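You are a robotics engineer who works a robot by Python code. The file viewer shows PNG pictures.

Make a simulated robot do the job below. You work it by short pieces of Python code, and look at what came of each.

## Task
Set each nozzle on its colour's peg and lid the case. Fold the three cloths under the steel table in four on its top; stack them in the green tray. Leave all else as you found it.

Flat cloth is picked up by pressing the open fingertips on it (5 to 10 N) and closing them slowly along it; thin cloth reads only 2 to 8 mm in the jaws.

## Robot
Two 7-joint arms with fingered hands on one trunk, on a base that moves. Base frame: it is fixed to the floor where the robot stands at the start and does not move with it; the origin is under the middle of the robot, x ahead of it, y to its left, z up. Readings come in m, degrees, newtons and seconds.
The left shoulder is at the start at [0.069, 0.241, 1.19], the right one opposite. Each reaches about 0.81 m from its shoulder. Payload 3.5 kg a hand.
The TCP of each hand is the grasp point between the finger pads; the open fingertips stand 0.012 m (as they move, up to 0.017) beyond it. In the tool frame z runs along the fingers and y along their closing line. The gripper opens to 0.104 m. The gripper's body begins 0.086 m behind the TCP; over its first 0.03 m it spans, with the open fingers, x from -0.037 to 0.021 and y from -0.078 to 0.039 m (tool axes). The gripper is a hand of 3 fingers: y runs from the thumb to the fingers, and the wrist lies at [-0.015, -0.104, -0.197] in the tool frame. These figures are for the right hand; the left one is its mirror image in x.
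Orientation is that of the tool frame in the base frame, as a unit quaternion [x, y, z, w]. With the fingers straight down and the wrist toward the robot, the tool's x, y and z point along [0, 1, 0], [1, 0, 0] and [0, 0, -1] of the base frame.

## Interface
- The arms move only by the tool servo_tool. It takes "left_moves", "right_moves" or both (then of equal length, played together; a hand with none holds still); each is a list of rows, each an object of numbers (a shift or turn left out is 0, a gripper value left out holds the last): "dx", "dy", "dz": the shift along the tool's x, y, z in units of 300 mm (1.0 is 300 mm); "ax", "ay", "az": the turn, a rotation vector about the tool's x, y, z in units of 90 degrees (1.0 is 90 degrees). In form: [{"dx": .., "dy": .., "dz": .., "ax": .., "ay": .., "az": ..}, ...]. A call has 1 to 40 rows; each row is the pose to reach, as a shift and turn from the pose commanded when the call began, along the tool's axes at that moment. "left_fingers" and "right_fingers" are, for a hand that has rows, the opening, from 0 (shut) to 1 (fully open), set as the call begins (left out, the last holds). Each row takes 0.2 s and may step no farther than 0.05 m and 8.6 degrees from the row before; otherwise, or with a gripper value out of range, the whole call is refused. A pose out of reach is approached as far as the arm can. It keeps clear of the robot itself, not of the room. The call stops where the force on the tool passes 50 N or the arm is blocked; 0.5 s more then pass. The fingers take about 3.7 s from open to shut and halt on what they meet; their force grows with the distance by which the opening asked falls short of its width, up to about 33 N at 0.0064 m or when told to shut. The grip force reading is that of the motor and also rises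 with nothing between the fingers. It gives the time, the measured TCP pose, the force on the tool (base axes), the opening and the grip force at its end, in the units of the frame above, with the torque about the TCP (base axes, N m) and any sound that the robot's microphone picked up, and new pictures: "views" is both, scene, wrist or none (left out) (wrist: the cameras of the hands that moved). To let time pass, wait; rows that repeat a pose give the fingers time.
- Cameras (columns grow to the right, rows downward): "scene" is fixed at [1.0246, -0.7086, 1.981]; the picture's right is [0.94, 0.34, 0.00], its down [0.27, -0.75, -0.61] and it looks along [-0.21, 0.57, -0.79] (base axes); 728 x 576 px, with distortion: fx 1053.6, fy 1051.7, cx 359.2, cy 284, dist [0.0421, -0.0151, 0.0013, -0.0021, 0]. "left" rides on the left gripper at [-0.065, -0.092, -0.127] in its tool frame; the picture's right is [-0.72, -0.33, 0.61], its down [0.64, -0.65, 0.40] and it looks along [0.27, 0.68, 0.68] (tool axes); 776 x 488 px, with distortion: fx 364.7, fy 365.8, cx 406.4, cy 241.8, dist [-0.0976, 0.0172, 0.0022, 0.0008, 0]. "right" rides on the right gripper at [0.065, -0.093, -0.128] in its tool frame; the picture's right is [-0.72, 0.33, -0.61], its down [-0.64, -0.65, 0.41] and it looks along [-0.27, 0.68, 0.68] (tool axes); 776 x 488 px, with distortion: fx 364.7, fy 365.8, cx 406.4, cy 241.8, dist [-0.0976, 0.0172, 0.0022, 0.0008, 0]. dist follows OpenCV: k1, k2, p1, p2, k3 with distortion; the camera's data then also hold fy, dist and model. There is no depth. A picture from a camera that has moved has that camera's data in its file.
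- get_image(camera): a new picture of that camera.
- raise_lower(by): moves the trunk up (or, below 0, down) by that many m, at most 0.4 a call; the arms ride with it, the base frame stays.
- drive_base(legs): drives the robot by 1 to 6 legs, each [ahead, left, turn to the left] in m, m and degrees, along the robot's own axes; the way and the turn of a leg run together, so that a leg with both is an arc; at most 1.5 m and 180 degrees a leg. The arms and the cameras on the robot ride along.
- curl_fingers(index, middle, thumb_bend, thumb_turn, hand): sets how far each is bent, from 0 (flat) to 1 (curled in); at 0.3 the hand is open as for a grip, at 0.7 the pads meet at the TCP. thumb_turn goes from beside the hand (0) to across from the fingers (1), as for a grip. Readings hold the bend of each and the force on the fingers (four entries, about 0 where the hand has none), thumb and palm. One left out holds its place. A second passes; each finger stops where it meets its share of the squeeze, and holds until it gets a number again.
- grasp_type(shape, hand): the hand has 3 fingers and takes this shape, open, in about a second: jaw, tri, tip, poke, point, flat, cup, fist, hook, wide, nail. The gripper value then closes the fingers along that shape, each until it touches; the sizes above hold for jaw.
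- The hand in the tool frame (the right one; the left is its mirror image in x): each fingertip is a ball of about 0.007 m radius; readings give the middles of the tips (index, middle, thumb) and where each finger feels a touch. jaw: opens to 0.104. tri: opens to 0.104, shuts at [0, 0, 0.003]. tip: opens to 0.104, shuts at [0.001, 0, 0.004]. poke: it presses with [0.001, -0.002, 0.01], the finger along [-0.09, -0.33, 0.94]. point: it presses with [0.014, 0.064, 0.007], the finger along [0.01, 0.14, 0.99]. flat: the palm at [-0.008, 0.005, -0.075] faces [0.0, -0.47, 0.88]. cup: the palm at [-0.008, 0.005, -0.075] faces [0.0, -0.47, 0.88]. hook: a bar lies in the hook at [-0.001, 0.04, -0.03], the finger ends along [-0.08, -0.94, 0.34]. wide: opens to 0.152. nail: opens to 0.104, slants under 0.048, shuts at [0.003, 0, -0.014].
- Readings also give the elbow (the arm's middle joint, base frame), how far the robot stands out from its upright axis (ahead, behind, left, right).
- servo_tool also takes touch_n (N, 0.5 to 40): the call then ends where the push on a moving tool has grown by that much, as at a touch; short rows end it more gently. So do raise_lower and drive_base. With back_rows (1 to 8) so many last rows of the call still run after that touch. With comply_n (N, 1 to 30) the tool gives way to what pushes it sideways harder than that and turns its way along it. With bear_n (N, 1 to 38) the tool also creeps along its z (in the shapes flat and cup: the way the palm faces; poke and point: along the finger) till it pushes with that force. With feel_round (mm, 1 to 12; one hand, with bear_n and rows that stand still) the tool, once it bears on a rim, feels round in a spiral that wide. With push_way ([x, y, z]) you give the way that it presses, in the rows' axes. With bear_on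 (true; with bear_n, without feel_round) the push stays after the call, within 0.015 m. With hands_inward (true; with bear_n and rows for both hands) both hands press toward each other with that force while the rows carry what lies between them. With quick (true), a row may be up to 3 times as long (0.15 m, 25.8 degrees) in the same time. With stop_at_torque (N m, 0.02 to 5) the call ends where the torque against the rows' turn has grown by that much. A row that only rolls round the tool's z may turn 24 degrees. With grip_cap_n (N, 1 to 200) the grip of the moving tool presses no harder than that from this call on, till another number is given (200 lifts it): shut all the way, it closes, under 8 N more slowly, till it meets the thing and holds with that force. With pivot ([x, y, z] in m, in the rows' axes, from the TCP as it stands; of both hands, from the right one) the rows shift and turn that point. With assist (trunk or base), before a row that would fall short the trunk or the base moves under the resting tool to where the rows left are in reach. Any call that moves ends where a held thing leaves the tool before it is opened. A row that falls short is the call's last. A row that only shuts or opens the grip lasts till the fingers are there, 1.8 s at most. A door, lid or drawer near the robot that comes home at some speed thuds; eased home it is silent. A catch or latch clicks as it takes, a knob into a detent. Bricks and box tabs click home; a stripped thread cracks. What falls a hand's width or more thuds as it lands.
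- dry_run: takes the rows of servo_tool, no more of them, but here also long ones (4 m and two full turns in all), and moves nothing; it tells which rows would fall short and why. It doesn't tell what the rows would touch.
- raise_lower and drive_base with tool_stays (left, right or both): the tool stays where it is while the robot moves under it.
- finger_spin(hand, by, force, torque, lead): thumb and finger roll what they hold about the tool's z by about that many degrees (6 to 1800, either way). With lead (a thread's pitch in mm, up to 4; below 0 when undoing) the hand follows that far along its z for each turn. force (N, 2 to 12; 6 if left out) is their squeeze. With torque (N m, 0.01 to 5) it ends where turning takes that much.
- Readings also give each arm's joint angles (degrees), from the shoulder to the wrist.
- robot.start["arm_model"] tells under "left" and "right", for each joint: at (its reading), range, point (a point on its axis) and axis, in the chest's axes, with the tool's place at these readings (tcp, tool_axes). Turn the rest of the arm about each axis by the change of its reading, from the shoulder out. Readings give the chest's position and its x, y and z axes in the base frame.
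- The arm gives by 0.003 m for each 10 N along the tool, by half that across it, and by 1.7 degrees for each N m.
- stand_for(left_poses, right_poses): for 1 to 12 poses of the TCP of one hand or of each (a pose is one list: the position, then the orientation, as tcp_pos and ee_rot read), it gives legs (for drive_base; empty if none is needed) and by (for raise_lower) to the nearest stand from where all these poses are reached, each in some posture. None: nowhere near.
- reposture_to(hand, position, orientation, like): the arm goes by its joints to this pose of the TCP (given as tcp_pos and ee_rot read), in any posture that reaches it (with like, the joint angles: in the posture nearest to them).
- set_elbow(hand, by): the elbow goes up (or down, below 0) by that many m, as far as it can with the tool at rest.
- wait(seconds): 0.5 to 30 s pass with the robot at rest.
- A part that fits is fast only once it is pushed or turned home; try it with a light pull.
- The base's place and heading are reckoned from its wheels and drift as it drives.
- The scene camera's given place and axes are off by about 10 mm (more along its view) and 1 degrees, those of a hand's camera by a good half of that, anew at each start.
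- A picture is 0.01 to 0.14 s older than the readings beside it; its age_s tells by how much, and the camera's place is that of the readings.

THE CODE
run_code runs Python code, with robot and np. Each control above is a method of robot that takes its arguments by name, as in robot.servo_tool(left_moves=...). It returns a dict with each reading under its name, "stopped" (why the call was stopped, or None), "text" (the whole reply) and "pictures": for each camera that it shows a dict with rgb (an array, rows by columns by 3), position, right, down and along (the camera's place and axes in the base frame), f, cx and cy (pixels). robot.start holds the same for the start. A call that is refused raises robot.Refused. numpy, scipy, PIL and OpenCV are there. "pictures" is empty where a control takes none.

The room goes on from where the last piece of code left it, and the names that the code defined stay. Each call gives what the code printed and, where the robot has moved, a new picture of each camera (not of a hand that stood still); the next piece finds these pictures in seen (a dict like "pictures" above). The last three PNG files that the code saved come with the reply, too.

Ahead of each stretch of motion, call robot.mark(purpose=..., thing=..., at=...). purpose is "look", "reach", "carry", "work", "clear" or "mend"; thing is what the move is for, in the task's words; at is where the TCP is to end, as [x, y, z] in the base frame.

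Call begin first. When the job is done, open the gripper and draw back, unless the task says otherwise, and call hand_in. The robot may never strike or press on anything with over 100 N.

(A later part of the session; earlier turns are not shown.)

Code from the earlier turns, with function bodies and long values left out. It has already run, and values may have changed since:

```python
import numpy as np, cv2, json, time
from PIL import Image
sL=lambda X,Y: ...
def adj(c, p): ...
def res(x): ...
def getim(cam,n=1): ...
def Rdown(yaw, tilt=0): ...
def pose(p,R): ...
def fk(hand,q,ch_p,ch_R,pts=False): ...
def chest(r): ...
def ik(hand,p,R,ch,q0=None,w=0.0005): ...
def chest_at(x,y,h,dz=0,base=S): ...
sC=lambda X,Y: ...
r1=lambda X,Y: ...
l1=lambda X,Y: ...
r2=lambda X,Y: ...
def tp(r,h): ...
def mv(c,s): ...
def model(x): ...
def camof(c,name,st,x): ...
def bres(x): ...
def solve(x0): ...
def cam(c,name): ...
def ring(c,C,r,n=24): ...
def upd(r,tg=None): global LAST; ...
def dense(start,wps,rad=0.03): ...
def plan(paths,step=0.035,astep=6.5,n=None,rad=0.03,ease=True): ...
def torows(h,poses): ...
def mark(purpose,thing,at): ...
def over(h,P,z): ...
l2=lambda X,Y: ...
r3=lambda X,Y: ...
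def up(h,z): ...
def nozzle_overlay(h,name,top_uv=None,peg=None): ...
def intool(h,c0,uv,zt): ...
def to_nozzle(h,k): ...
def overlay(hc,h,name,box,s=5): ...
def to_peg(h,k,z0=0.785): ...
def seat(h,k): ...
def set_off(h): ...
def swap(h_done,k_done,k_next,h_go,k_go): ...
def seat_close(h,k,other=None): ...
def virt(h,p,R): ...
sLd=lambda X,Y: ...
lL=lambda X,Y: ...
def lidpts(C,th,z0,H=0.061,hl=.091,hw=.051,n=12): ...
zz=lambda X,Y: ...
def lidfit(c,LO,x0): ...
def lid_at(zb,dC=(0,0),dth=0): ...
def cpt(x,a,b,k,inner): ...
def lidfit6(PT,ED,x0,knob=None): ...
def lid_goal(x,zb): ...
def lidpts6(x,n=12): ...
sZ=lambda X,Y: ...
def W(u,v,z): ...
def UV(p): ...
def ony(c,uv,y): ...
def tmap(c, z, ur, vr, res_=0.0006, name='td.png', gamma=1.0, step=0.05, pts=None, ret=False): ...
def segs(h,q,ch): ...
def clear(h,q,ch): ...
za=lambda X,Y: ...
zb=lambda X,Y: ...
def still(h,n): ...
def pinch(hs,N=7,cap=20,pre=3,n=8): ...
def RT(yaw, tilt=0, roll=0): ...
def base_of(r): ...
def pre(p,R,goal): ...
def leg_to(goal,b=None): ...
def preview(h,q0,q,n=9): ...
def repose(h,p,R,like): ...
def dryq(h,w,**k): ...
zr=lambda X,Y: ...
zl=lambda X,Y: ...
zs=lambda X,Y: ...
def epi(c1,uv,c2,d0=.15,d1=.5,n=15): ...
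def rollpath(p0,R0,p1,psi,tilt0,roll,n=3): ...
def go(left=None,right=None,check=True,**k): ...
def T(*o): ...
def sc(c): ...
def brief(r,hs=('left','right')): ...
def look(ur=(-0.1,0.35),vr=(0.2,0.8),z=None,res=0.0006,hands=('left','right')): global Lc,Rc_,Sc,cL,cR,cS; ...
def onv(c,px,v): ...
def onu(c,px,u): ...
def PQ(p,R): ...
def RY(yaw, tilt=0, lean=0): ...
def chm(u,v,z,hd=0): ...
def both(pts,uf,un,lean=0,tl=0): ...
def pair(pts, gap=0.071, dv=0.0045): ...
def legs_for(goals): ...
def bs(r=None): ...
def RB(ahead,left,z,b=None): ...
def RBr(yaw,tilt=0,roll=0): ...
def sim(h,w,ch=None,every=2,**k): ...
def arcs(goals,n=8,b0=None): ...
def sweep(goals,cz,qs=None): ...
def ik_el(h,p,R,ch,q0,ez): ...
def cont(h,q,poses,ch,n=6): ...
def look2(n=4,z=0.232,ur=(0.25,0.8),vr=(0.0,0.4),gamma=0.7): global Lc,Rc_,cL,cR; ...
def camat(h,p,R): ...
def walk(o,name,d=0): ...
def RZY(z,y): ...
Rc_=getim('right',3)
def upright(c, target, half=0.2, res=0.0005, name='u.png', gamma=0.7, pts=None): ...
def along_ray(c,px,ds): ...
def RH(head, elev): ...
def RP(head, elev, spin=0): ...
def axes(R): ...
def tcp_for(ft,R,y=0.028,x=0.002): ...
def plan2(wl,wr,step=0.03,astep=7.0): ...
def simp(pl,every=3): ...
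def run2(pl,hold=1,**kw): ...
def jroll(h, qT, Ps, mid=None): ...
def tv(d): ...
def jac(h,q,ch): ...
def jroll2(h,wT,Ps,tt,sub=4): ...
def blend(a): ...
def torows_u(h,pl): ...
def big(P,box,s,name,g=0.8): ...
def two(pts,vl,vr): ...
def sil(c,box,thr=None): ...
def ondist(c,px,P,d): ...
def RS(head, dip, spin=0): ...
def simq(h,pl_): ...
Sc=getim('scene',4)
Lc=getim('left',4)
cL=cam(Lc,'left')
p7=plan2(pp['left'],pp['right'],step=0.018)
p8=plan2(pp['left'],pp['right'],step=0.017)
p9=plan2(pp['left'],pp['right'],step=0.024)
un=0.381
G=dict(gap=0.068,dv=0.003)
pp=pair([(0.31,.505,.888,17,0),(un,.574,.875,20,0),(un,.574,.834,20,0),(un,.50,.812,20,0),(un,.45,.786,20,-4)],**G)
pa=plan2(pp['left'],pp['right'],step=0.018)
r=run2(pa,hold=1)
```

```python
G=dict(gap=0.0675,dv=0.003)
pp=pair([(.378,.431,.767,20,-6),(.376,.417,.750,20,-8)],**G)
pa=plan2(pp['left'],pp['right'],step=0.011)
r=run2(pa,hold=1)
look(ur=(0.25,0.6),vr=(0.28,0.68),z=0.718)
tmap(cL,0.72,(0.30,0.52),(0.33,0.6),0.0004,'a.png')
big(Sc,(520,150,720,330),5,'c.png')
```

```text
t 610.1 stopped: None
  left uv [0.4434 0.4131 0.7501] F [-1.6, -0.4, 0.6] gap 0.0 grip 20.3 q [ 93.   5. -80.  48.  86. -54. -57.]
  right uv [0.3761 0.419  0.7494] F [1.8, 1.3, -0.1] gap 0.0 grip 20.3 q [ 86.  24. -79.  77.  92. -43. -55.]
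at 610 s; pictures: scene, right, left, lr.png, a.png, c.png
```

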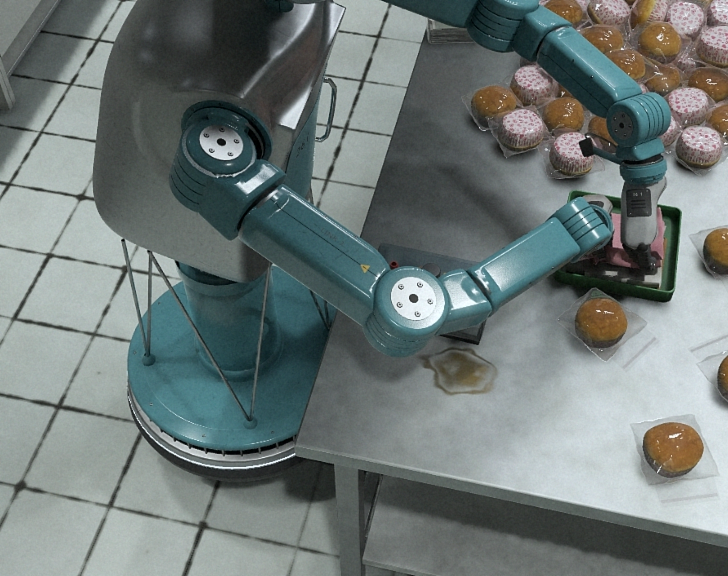

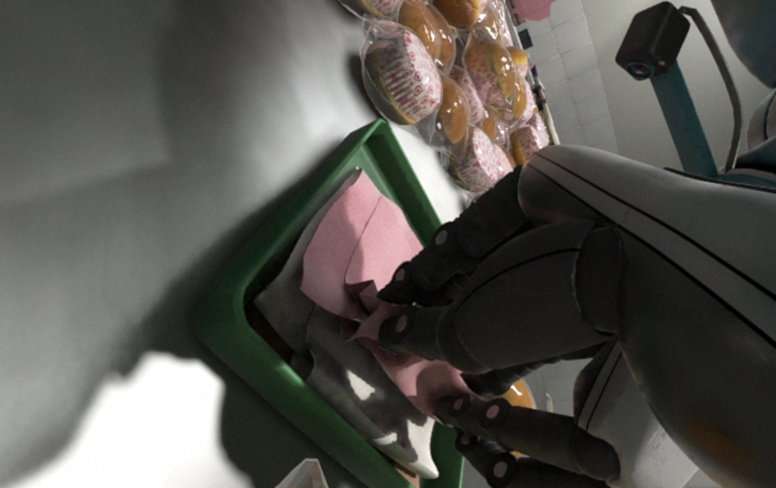

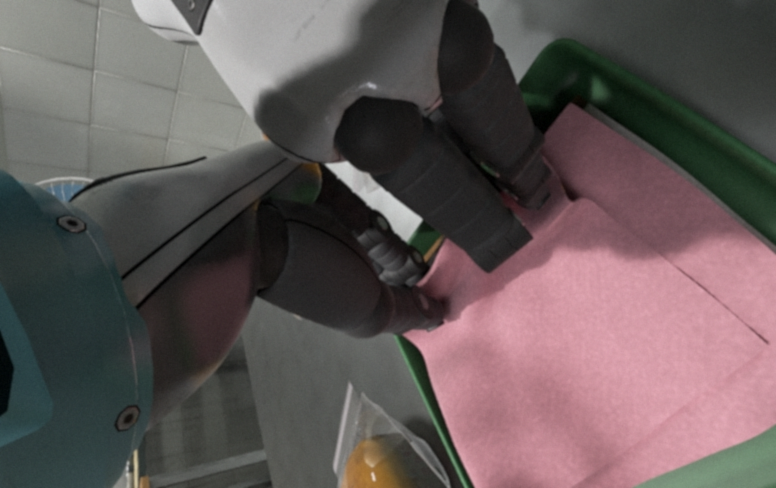

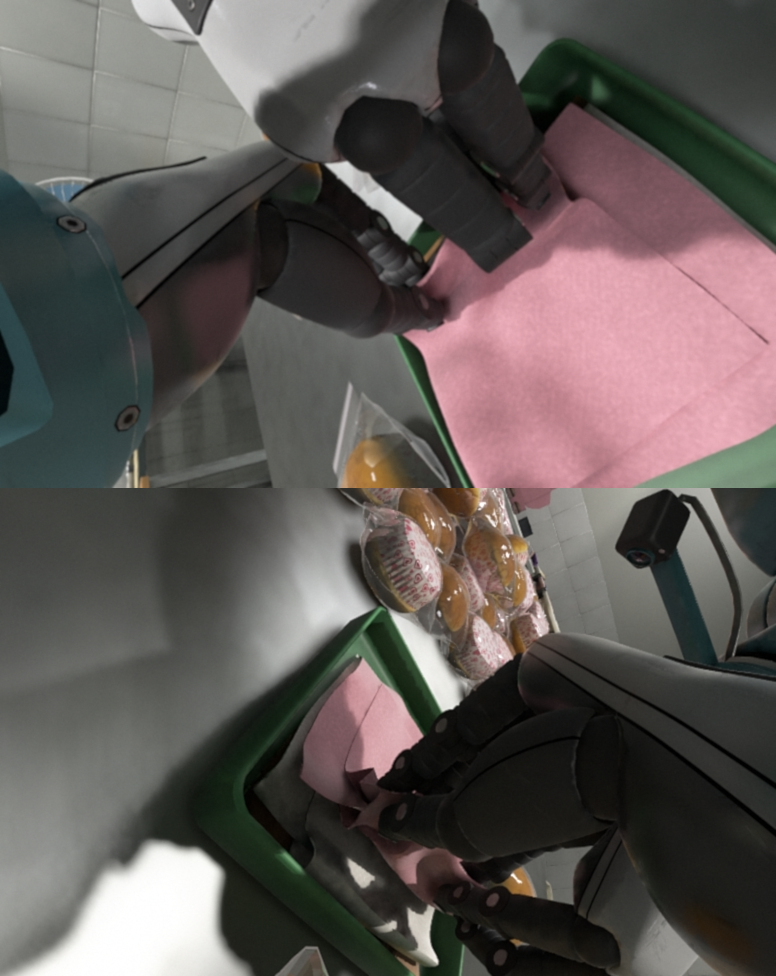

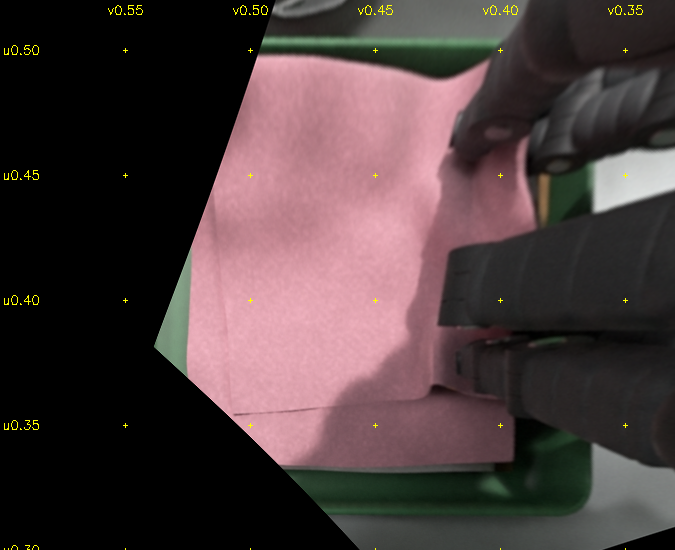

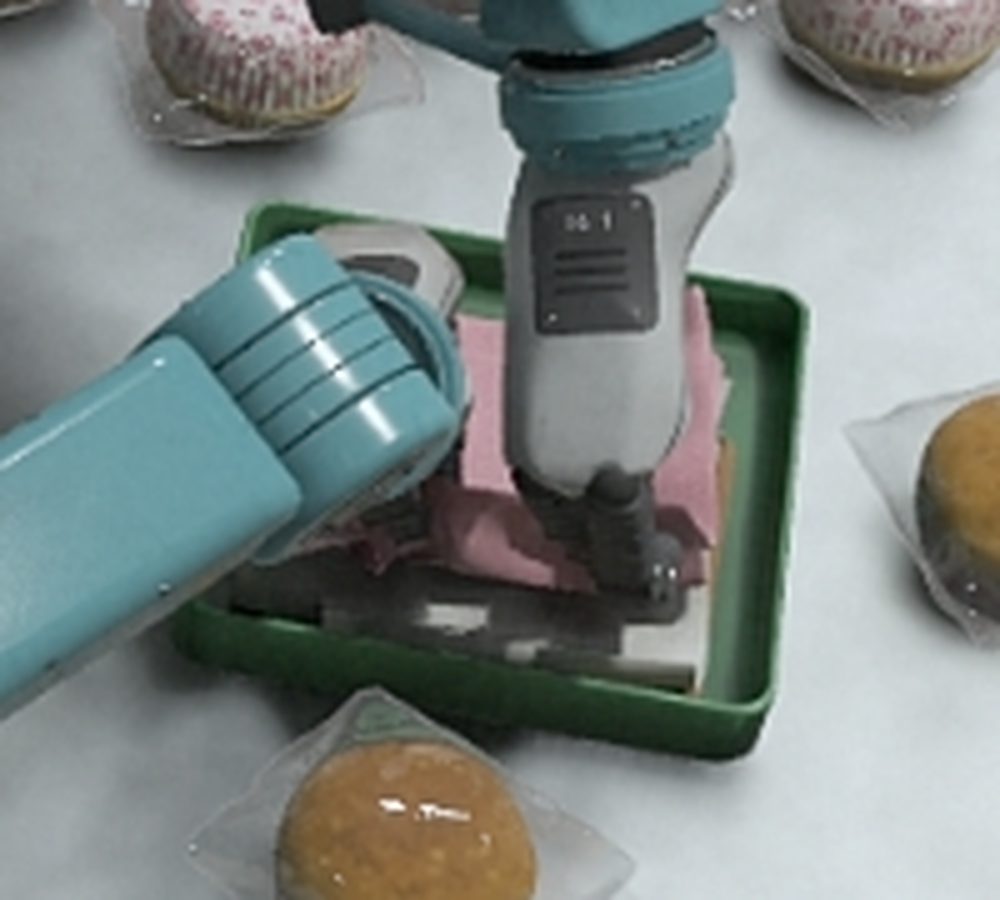

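```python
mark('clear','pink cloth: let go in the tray',W(.36,.42,.82))
pp=pair([(.376,.412,.750,20,-8),(.376,.405,.753,20,-7),(.375,.403,.766,20,-5),(.36,.41,.815,18,0)],**G)
go(left=pp['left'],right=pp['right'],lf=0.28,rf=0.28,n=12,rad=0.006)
look(ur=(0.25,0.6),vr=(0.28,0.68),z=0.718)
tmap(cL,0.722,(0.30,0.52),(0.33,0.6),0.0004,'a.png')
big(Sc,(520,150,720,330),5,'c.png')
```

```text
t 613.1 stopped: None
  left uv [0.4277 0.4066 0.815 ] F [0.1, -0.5, -0.1] gap 0.0296 grip 0.0 q [ 96.  10. -74.  58.  90. -59. -55.]
  right uv [0.3602 0.4118 0.8148] F [0.2, 0.5, -0.4] gap 0.0281 grip 0.2 q [ 98.  24. -82.  85.  88. -53. -38.]
at 613 s; pictures: scene, right, left, lr.png, a.png, c.png
```

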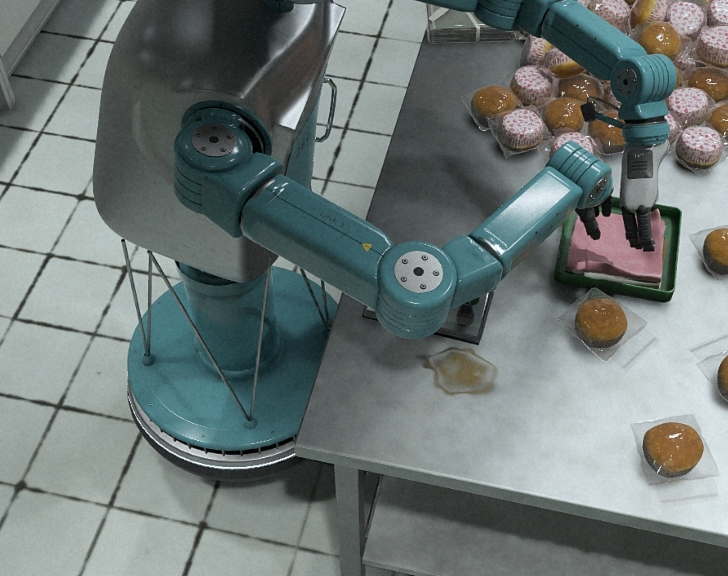

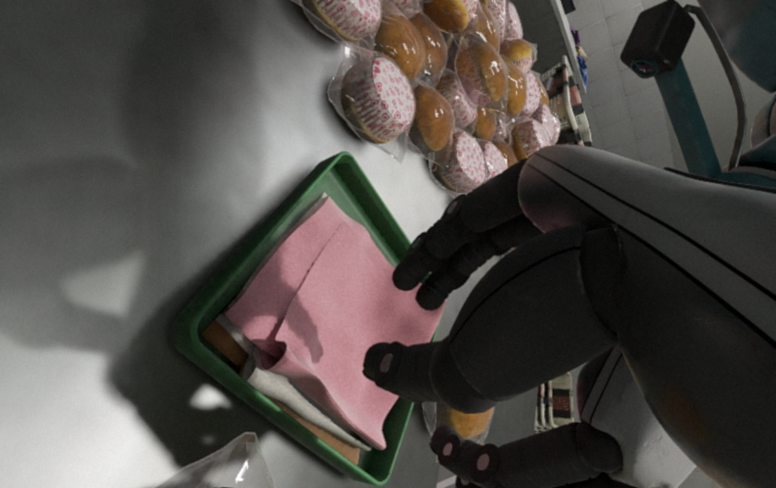

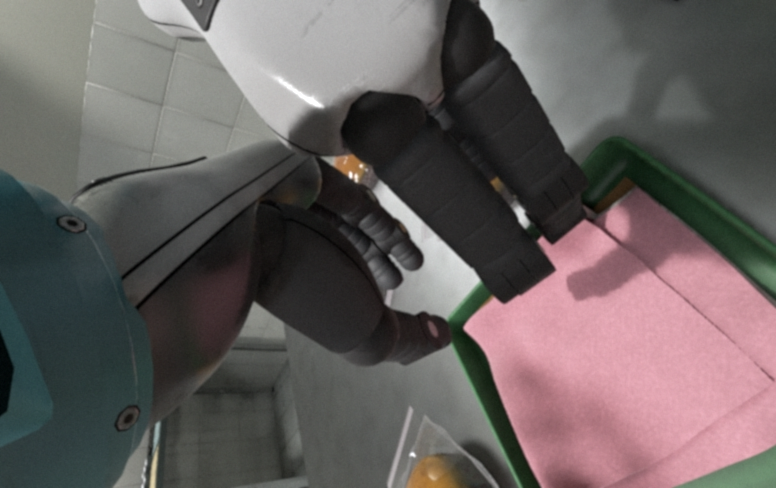

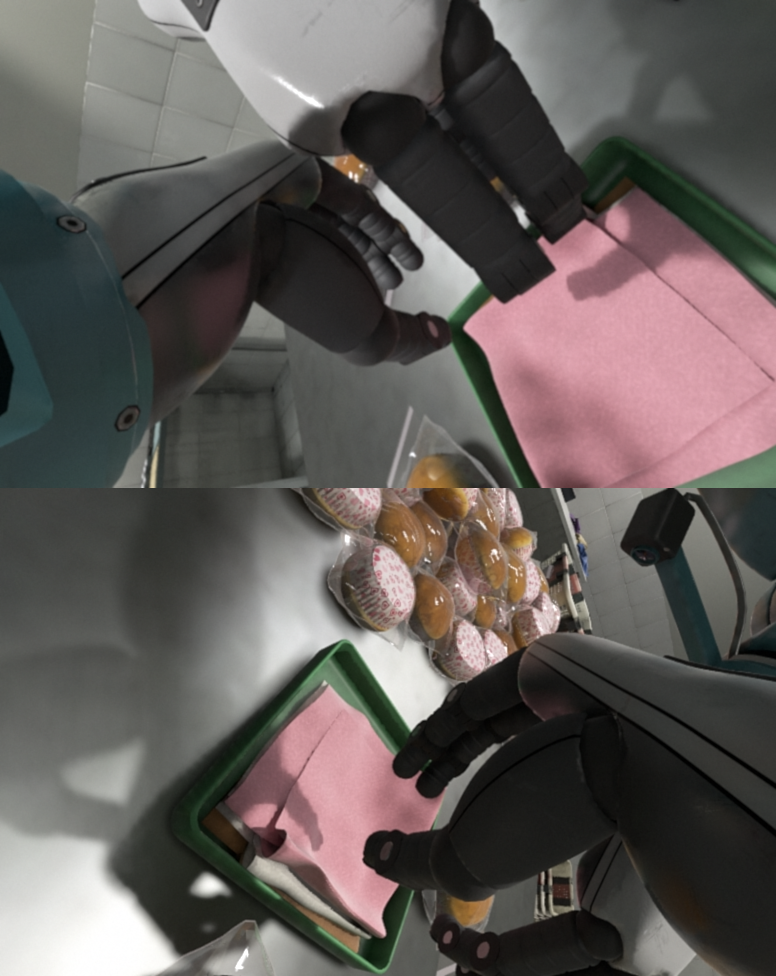

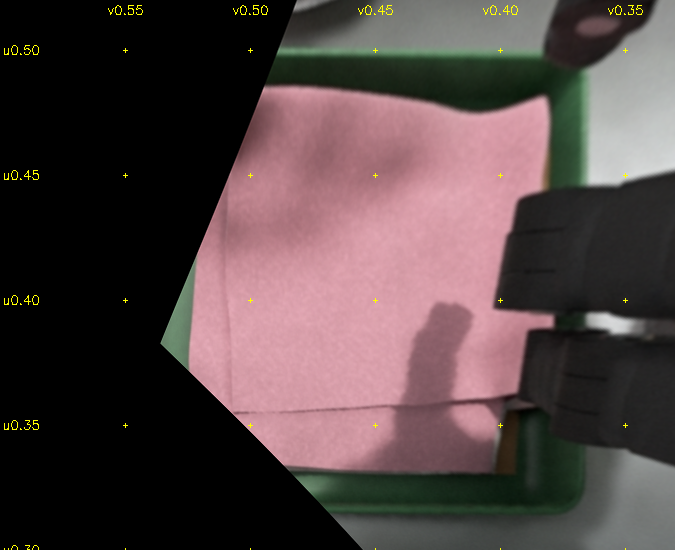

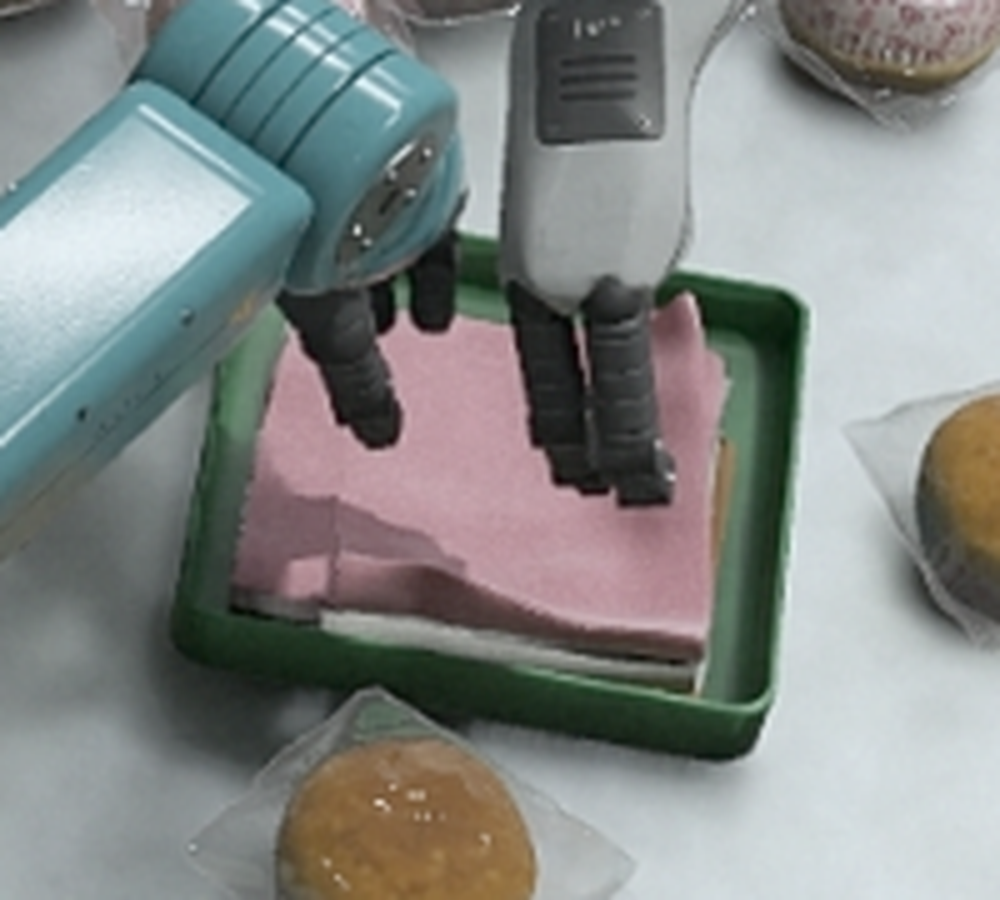

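```python
mark('clear','green tray: draw back',W(.16,.30,.95))
wl=[(W(.38,.44,.875),RY(-85,0,14)),(W(.26,.54,.91),RY(-60,5,5)),(W(.17,.60,.91),RT(-40,12))]
wr=[(W(.31,.40,.875),RY(85,0,14)),(W(.22,.34,.91),RY(60,5,5)),(W(.16,.29,.91),RT(40,12))]
ph=plan2(wl,wr,step=0.03);simp(ph,4)
r=run2(ph,hold=0,left_fingers=0.7,right_fingers=0.7)
look(ur=(0.25,0.6),vr=(0.28,0.68),z=0.72)
big(Lc,(300,100,776,488),2.2,'a.png');big(Rc_,(0,100,476,488),2.2,'b.png')
r=robot.raise_lower(by=0.15);upd(r);brief(r)
```

```text
l 0 [ 96  12 -74  61  90 -60 -52] [0.16 0.7  0.99] 0.0 (0.151, 'hand0')
l 4 [100  29 -72  89  88 -63 -26] [0.14 0.78 1.01] 0.0 (0.212, 'hand0')
l 8 [ 98  49 -68 116  84 -62   1] [0.08 0.87 1.02] 0.0 (0.235, 'hand0')
l 12 [ 94  72 -65 143  75 -59  30] [-0.01  0.94  1.03] 0.0 (0.235, 'hand0')
l 14 [ 71  72 -37 143  82 -67  27] [-0.03  0.94  0.99] 0.005 (0.236, 'elbow0')
r 0 [ 99  25 -82  88  88 -54 -35] [0.15 0.08 1.  ] 0.0 (0.151, 'hand0')
r 4 [104  35 -80 106  86 -58 -11] [0.13 0.03 1.03] 0.0 (0.212, 'hand0')
r 8 [106  48 -77 126  79 -59  16] [ 0.09 -0.02  1.04] 0.0 (0.235, 'hand0')
r 12 [ 153   57 -127  143   73  -37   50] [ 0.01 -0.06  1.16] 0.003 (0.236, 'hand0')
r 14 [ 169   51 -145  143   82  -27   50] [-0.02 -0.04  1.21] 0.007 (0.238, 'hand0')
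sep [0.069, 0.071, 0.076, 0.083, 0.095, 0.111, 0.133, 0.157, 0.182, 0.207, 0.232, 0.257, 0.283, 0.301, 0.31]
left hand would fall short: row 14, 15 (row 14: joint 4 at its end (1 is at the shoulder); short by 0.012 m and 2.0 degrees; the last pose is in reach with the trunk moved by 0.1 m; with assist the robot looks for a place from which the rows are in reach)
Traceback (most recent call last):
  File "code239", line 5, in <module>
    r=run2(ph,hold=0,left_fingers=0.7,right_fingers=0.7)
  File "code166", line 28, in run2
    if 'every row' not in t: raise RuntimeError(t)
                             ^^^^^^^^^^^^^^^^^^^^^
RuntimeError: left hand would fall short: row 14, 15 (row 14: joint 4 at its end (1 is at the shoulder); short by 0.012 m and 2.0 degrees; the last pose is in reach with the trunk moved by 0.1 m; with assist the robot looks for a place from which the rows are in reach)
at 613 s; pictures: scene
```

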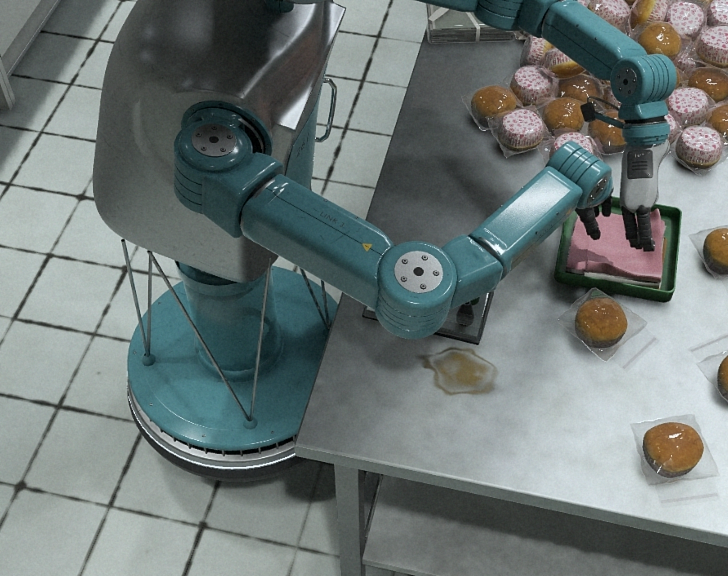

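```python
wl=[(W(.38,.45,.86),RY(-82,0,14)),(W(.26,.56,.88),RY(-55,5,4))]
wr=[(W(.32,.39,.86),RY(82,0,14)),(W(.24,.33,.88),RY(55,5,4))]
ph=plan2(wl,wr,step=0.03)
r=run2(ph,hold=1,left_fingers=0.7,right_fingers=0.7)
look(ur=(0.25,0.6),vr=(0.28,0.68),z=0.72)
Lend,Rend=Lc,Rc_
r=robot.raise_lower(by=0.15);upd(r);brief(r)
r=robot.drive_base(legs=[[-0.2,0,0]]);upd(r);brief(r)
Sc=getim('scene',6);cS=sc(Sc)
Image.fromarray(np.vstack([Lend['rgb'],Rend['rgb']])).save('lr.png')
big(Sc,(340,160,728,400),3.4,'c.png')
s0=robot.start['pictures']['scene']['rgb'] if 'pictures' in robot.start else None
Image.fromarray(np.hstack([s0,Sc['rgb']])).save('cmp.png')
```

```text
t 615.8 stopped: None
  left uv [0.2605 0.5596 0.8803] F [-0.2, -0.6, 0.6] gap 0.0714 grip 0.1 q [ 95.  58. -71. 124.  79. -57.  11.]
  right uv [0.2399 0.3292 0.8795] F [0.7, 0.1, 0.4] gap 0.0737 grip 0.1 q [101.  52. -79. 128.  71. -58.  25.]
t 618.2 stopped: None
  left uv [0.261  0.5591 1.0294] F [-0.9, -0.5, 0.3] gap 0.0714 grip 0.0 q [ 71.  46. -51. 110.  76. -69.  -1.]
  right uv [0.2405 0.3289 1.0285] F [-0.3, 0.3, 0.0] gap 0.0737 grip 0.0 q [ 75.  42. -58. 115.  70. -68.  10.]
t 620.1 stopped: None
  left uv [0.0659 0.5614 1.0305] F [0.5, -0.2, -0.3] gap 0.0714 grip 0.1 q [ 71.  46. -51. 110.  76. -69.  -1.]
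  right uv [0.0455 0.3309 1.0298] F [0.0, 0.4, 0.2] gap 0.0737 grip 0.1 q [ 75.  42. -58. 115.  70. -68.  10.]
at 620 s; pictures: scene, right, left, lr.png, c.png, cmp.png
```

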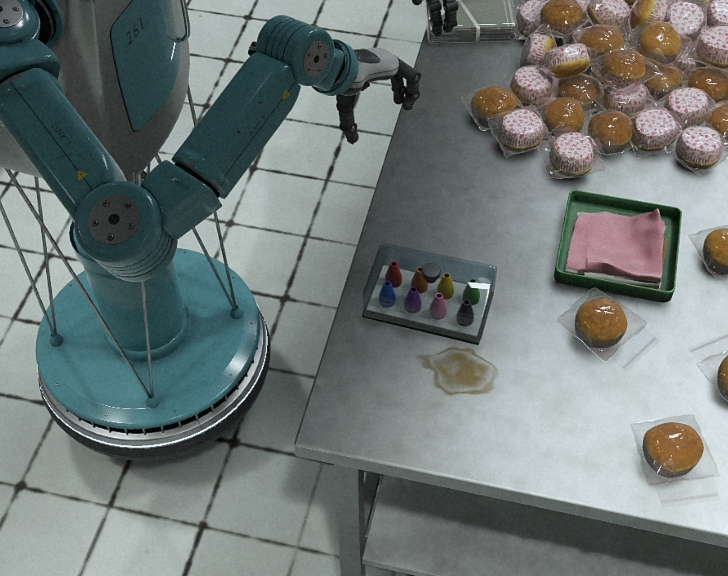

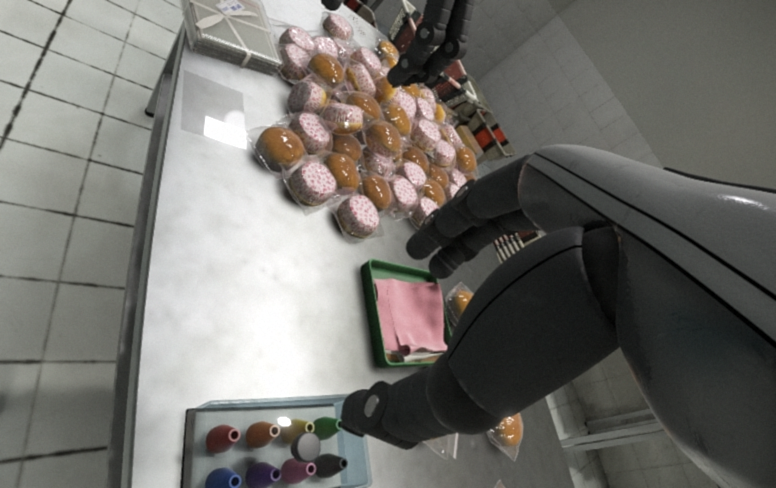

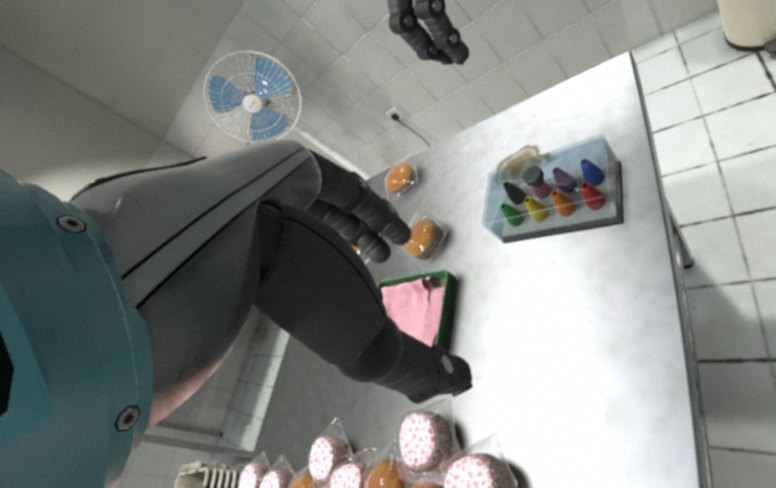

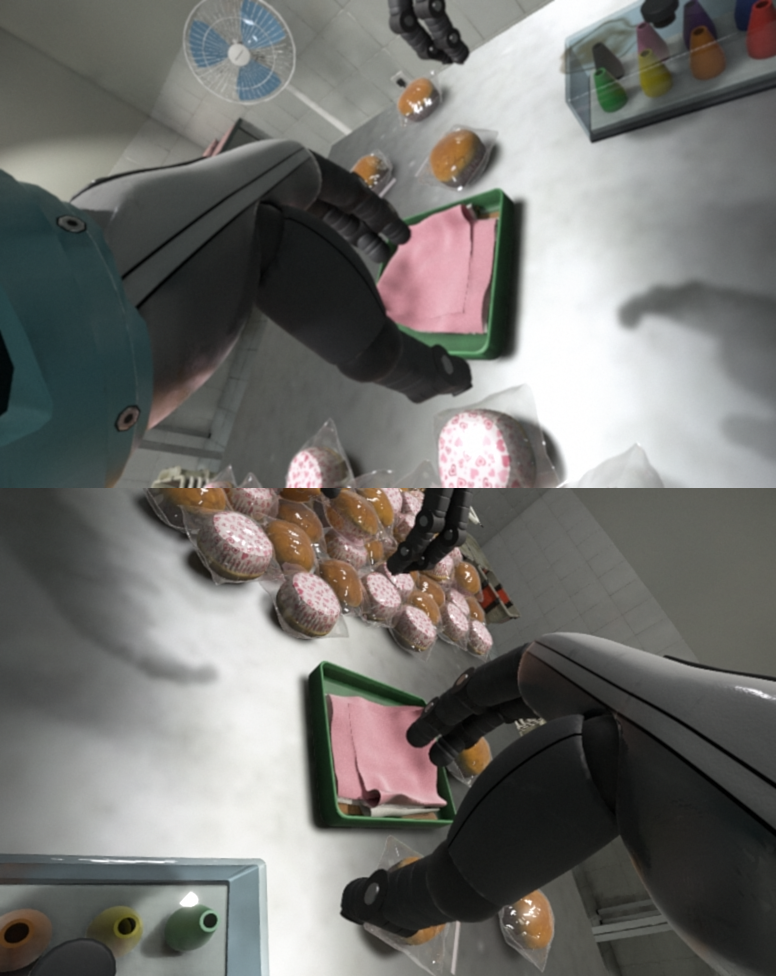

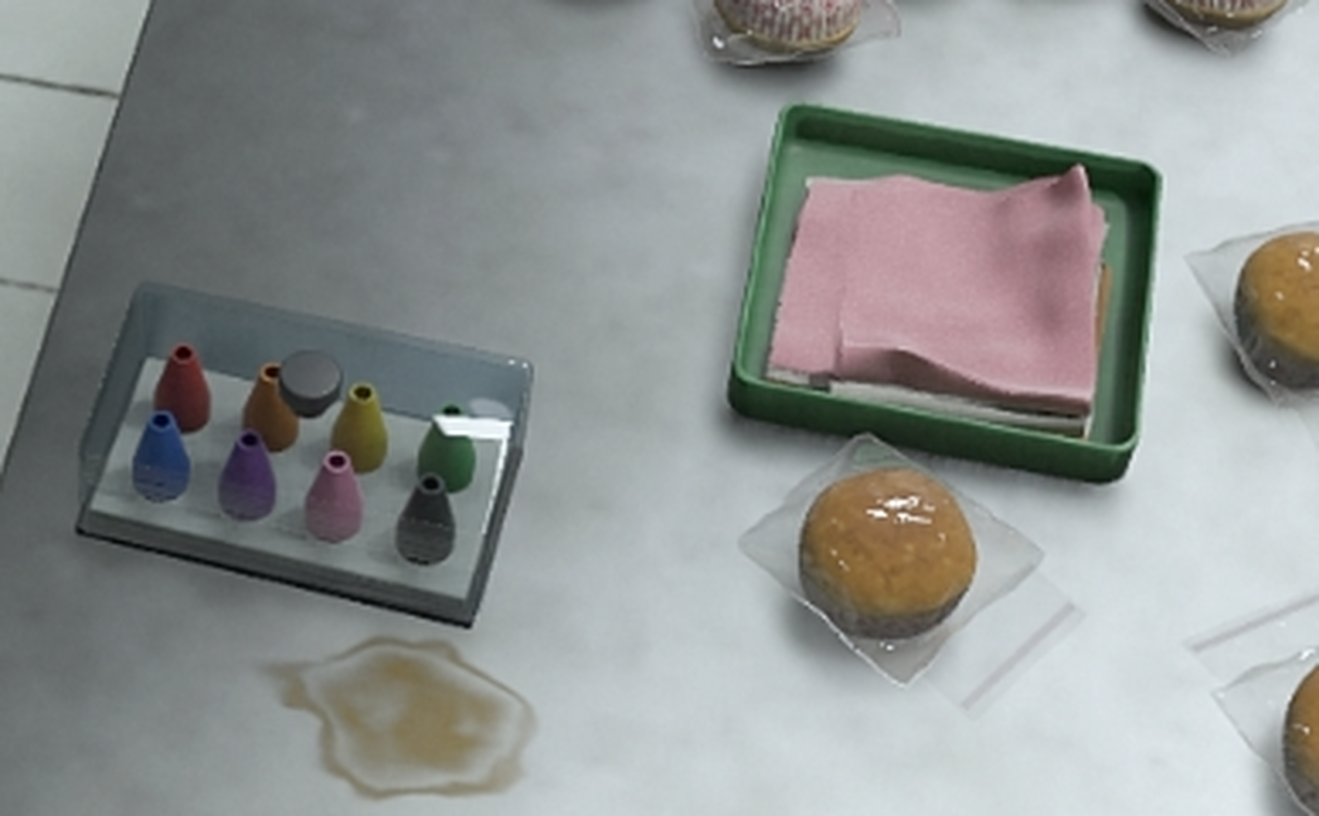

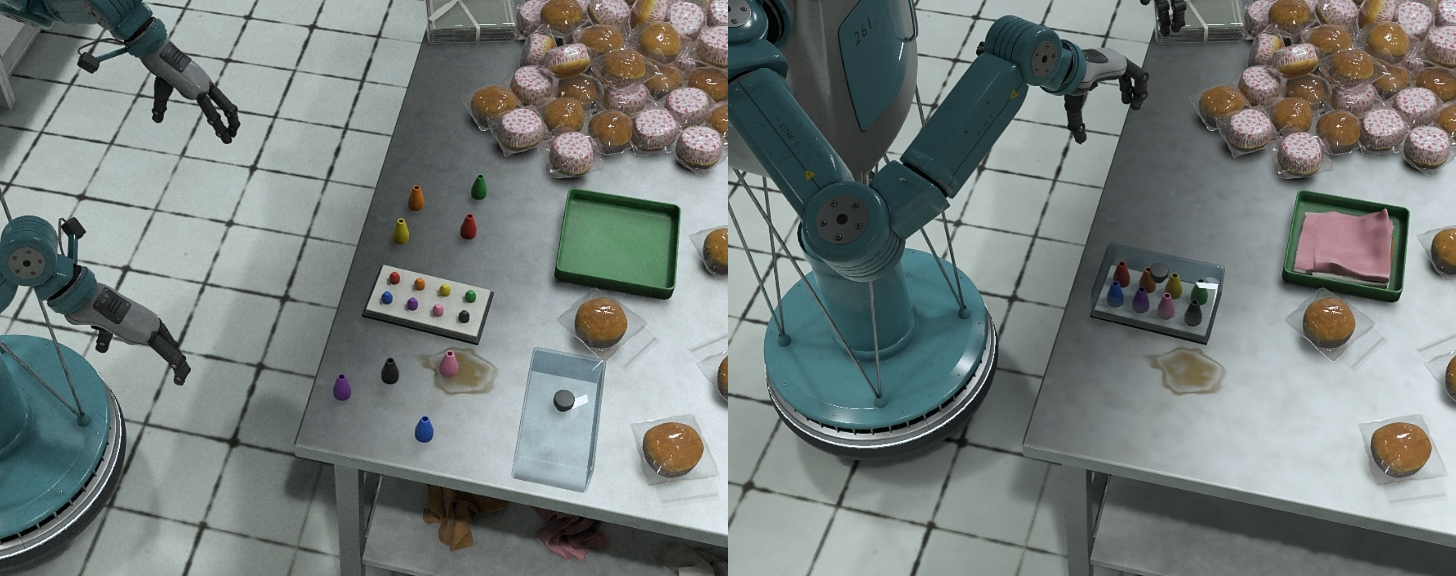

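```python
cRe=cam(Rend,'right');cLe=cam(Lend,'left')
big(Rend,(290,150,490,370),5,'b.png');big(Sc,(545,180,695,310),8,'c.png')
tmap(cS,0.72,(0.29,0.53),(0.33,0.59),0.0003,'a.png')
print('spine far',T((cRe,(446,316)),(cS,(660.5,277))))
print('spine near top',T((cRe,(378,303)),(cS,(588,261))))
```

```text
spine far (array([0.4714, 0.3878, 0.7341]), [0.0022, 0.0022])
spine near top (array([0.3619, 0.3936, 0.7365]), [0.0029, 0.0029])
at 620 s; pictures: b.png, c.png, a.png
```

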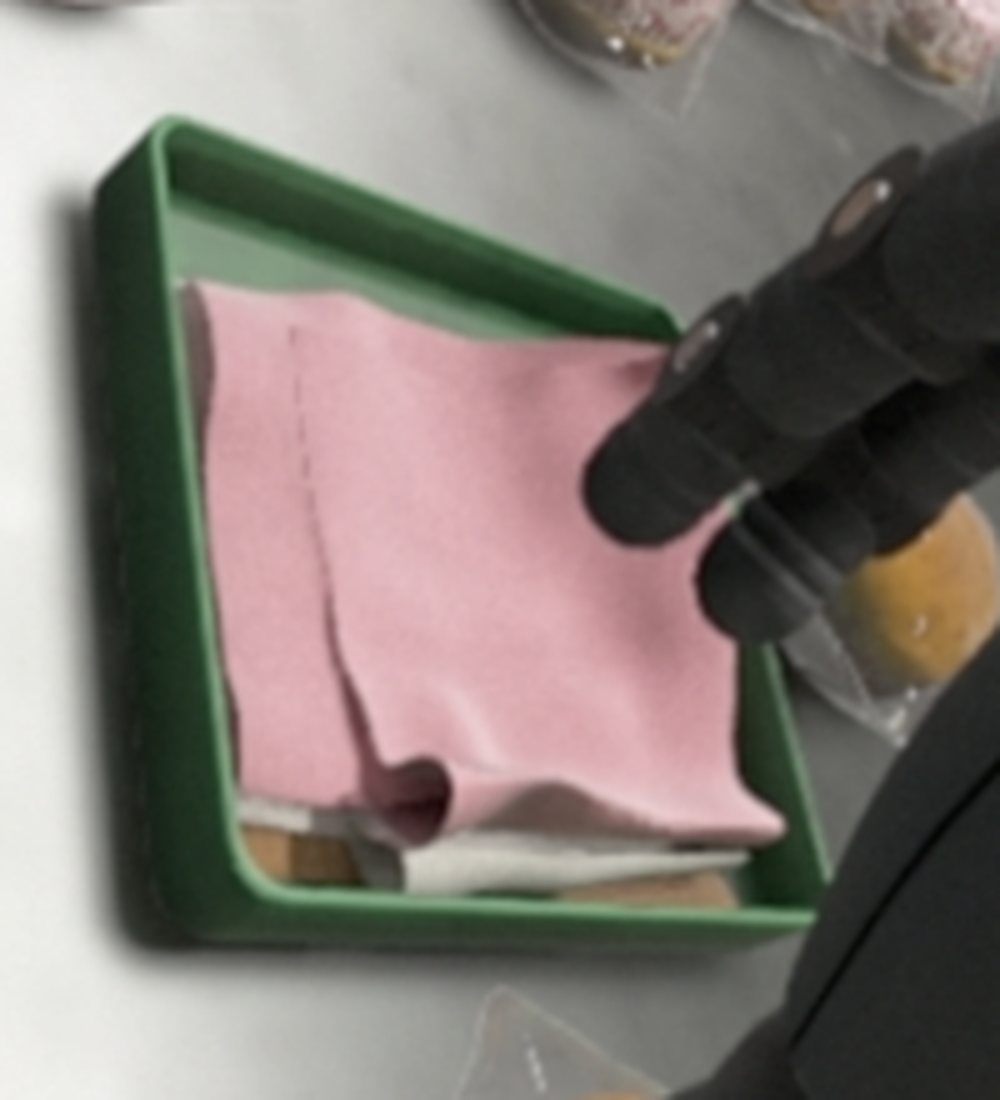

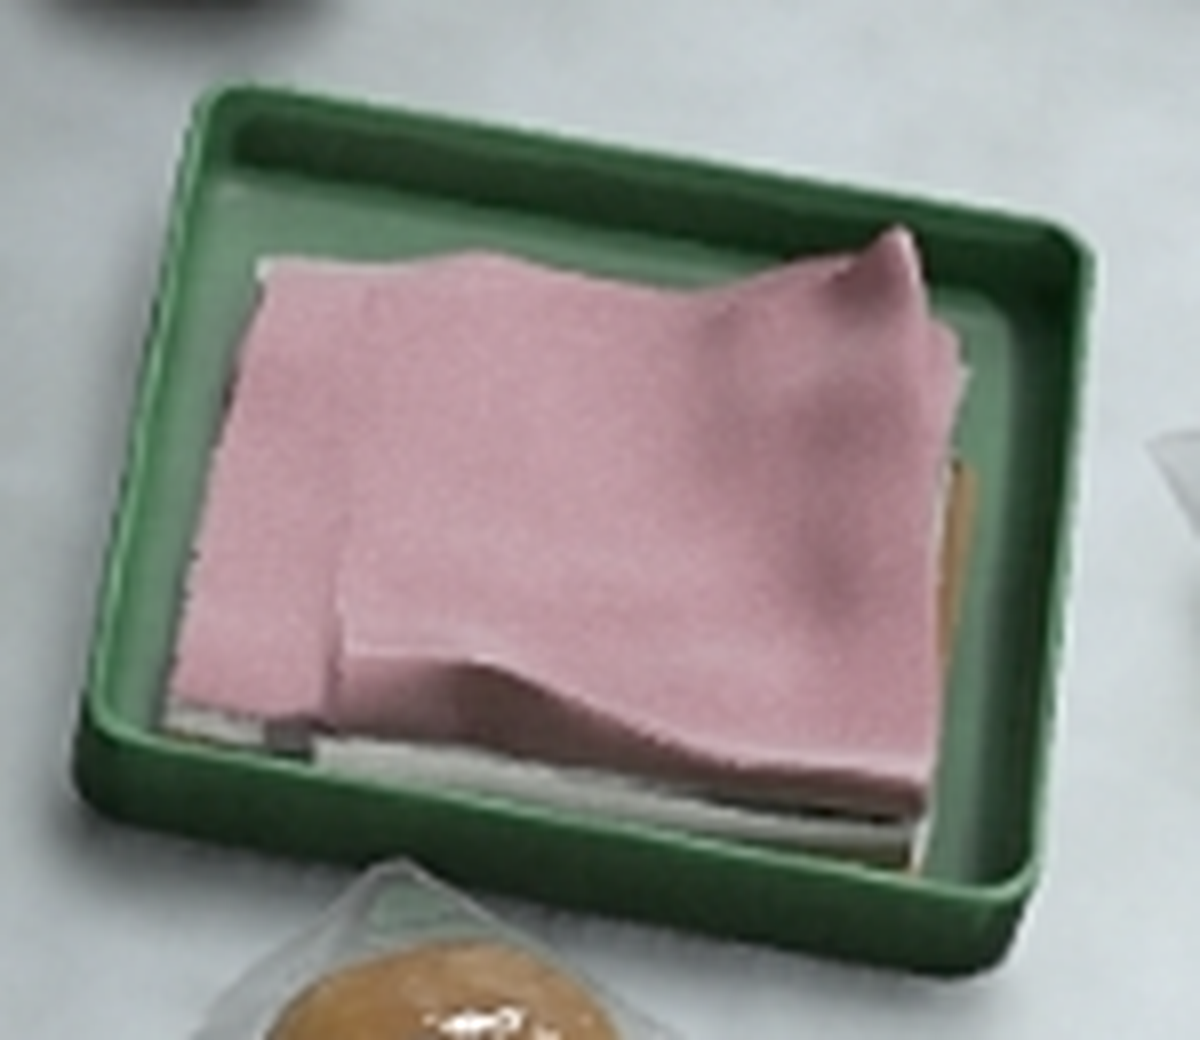

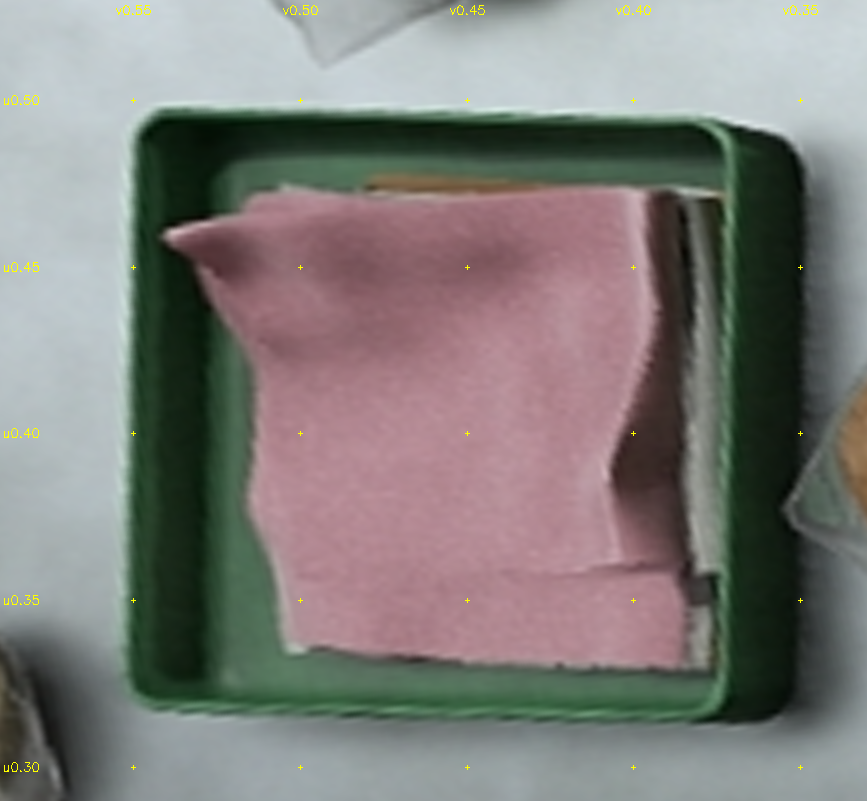

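```python
from PIL import Image
r = robot.get_image(camera="scene")
p = r["pictures"]["scene"]
Image.fromarray(p["rgb"]).resize((1456,1152), Image.LANCZOS).save("final_scene.png")
print(r["text"][:1500])
```

```text
taken
at 620 s; pictures: final_scene.png
```

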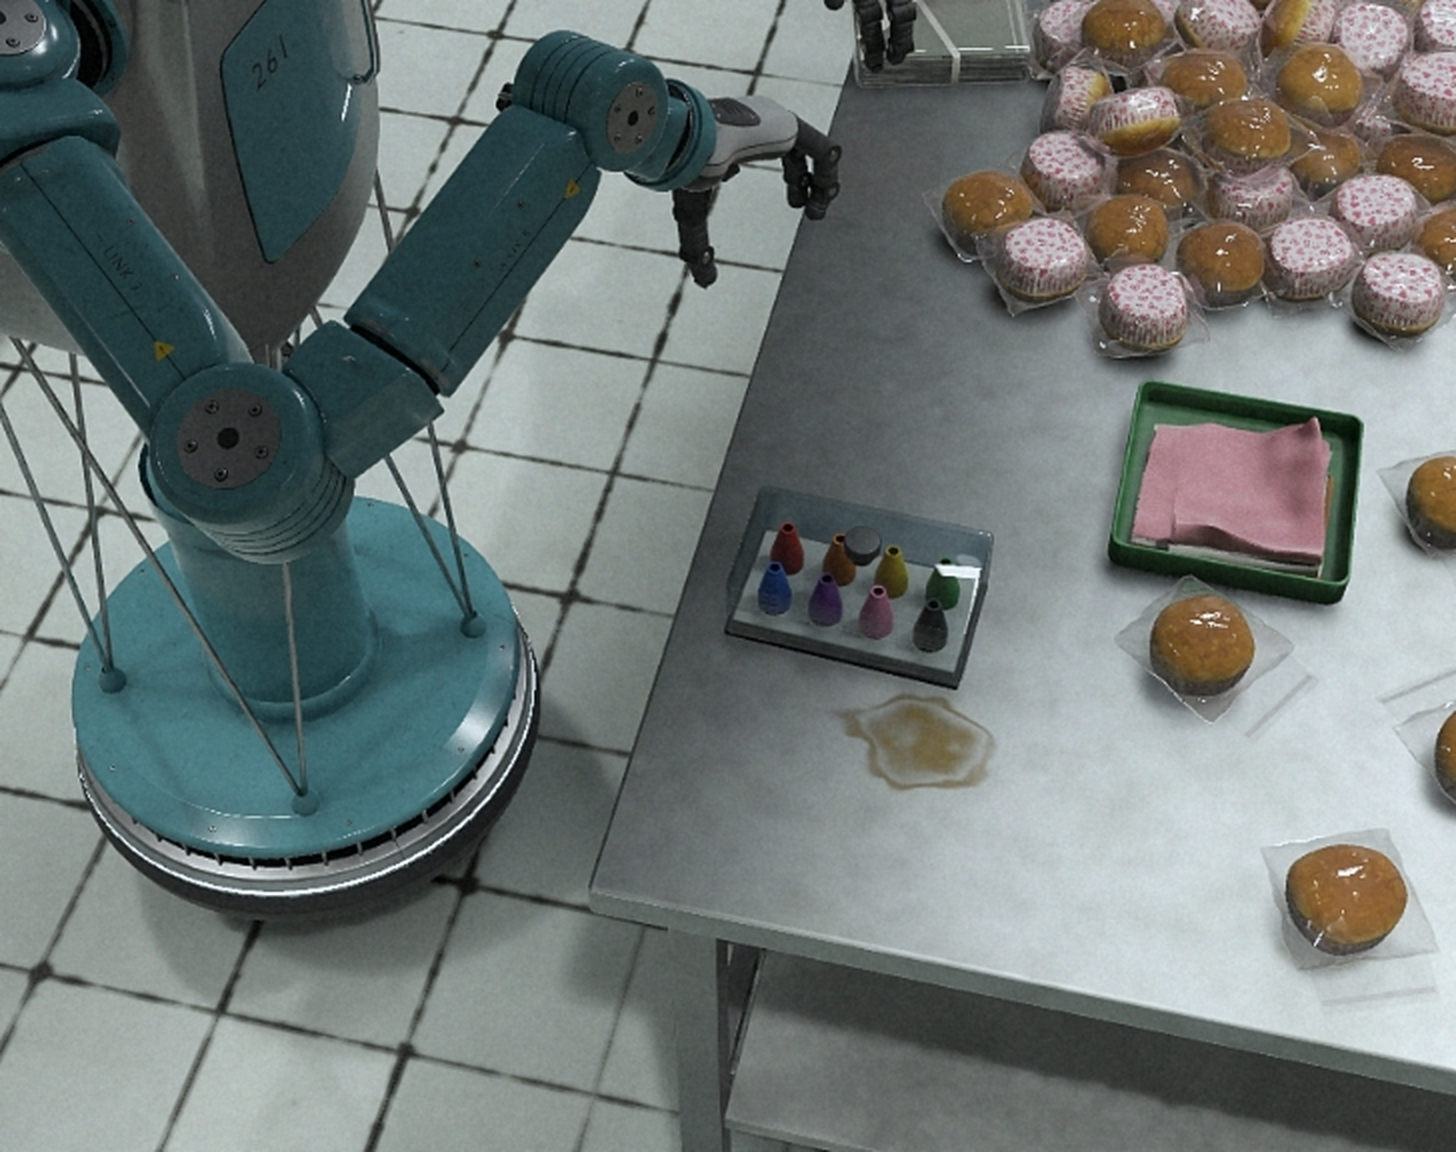

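Request:
hand_in()

```text
Handed in.
```

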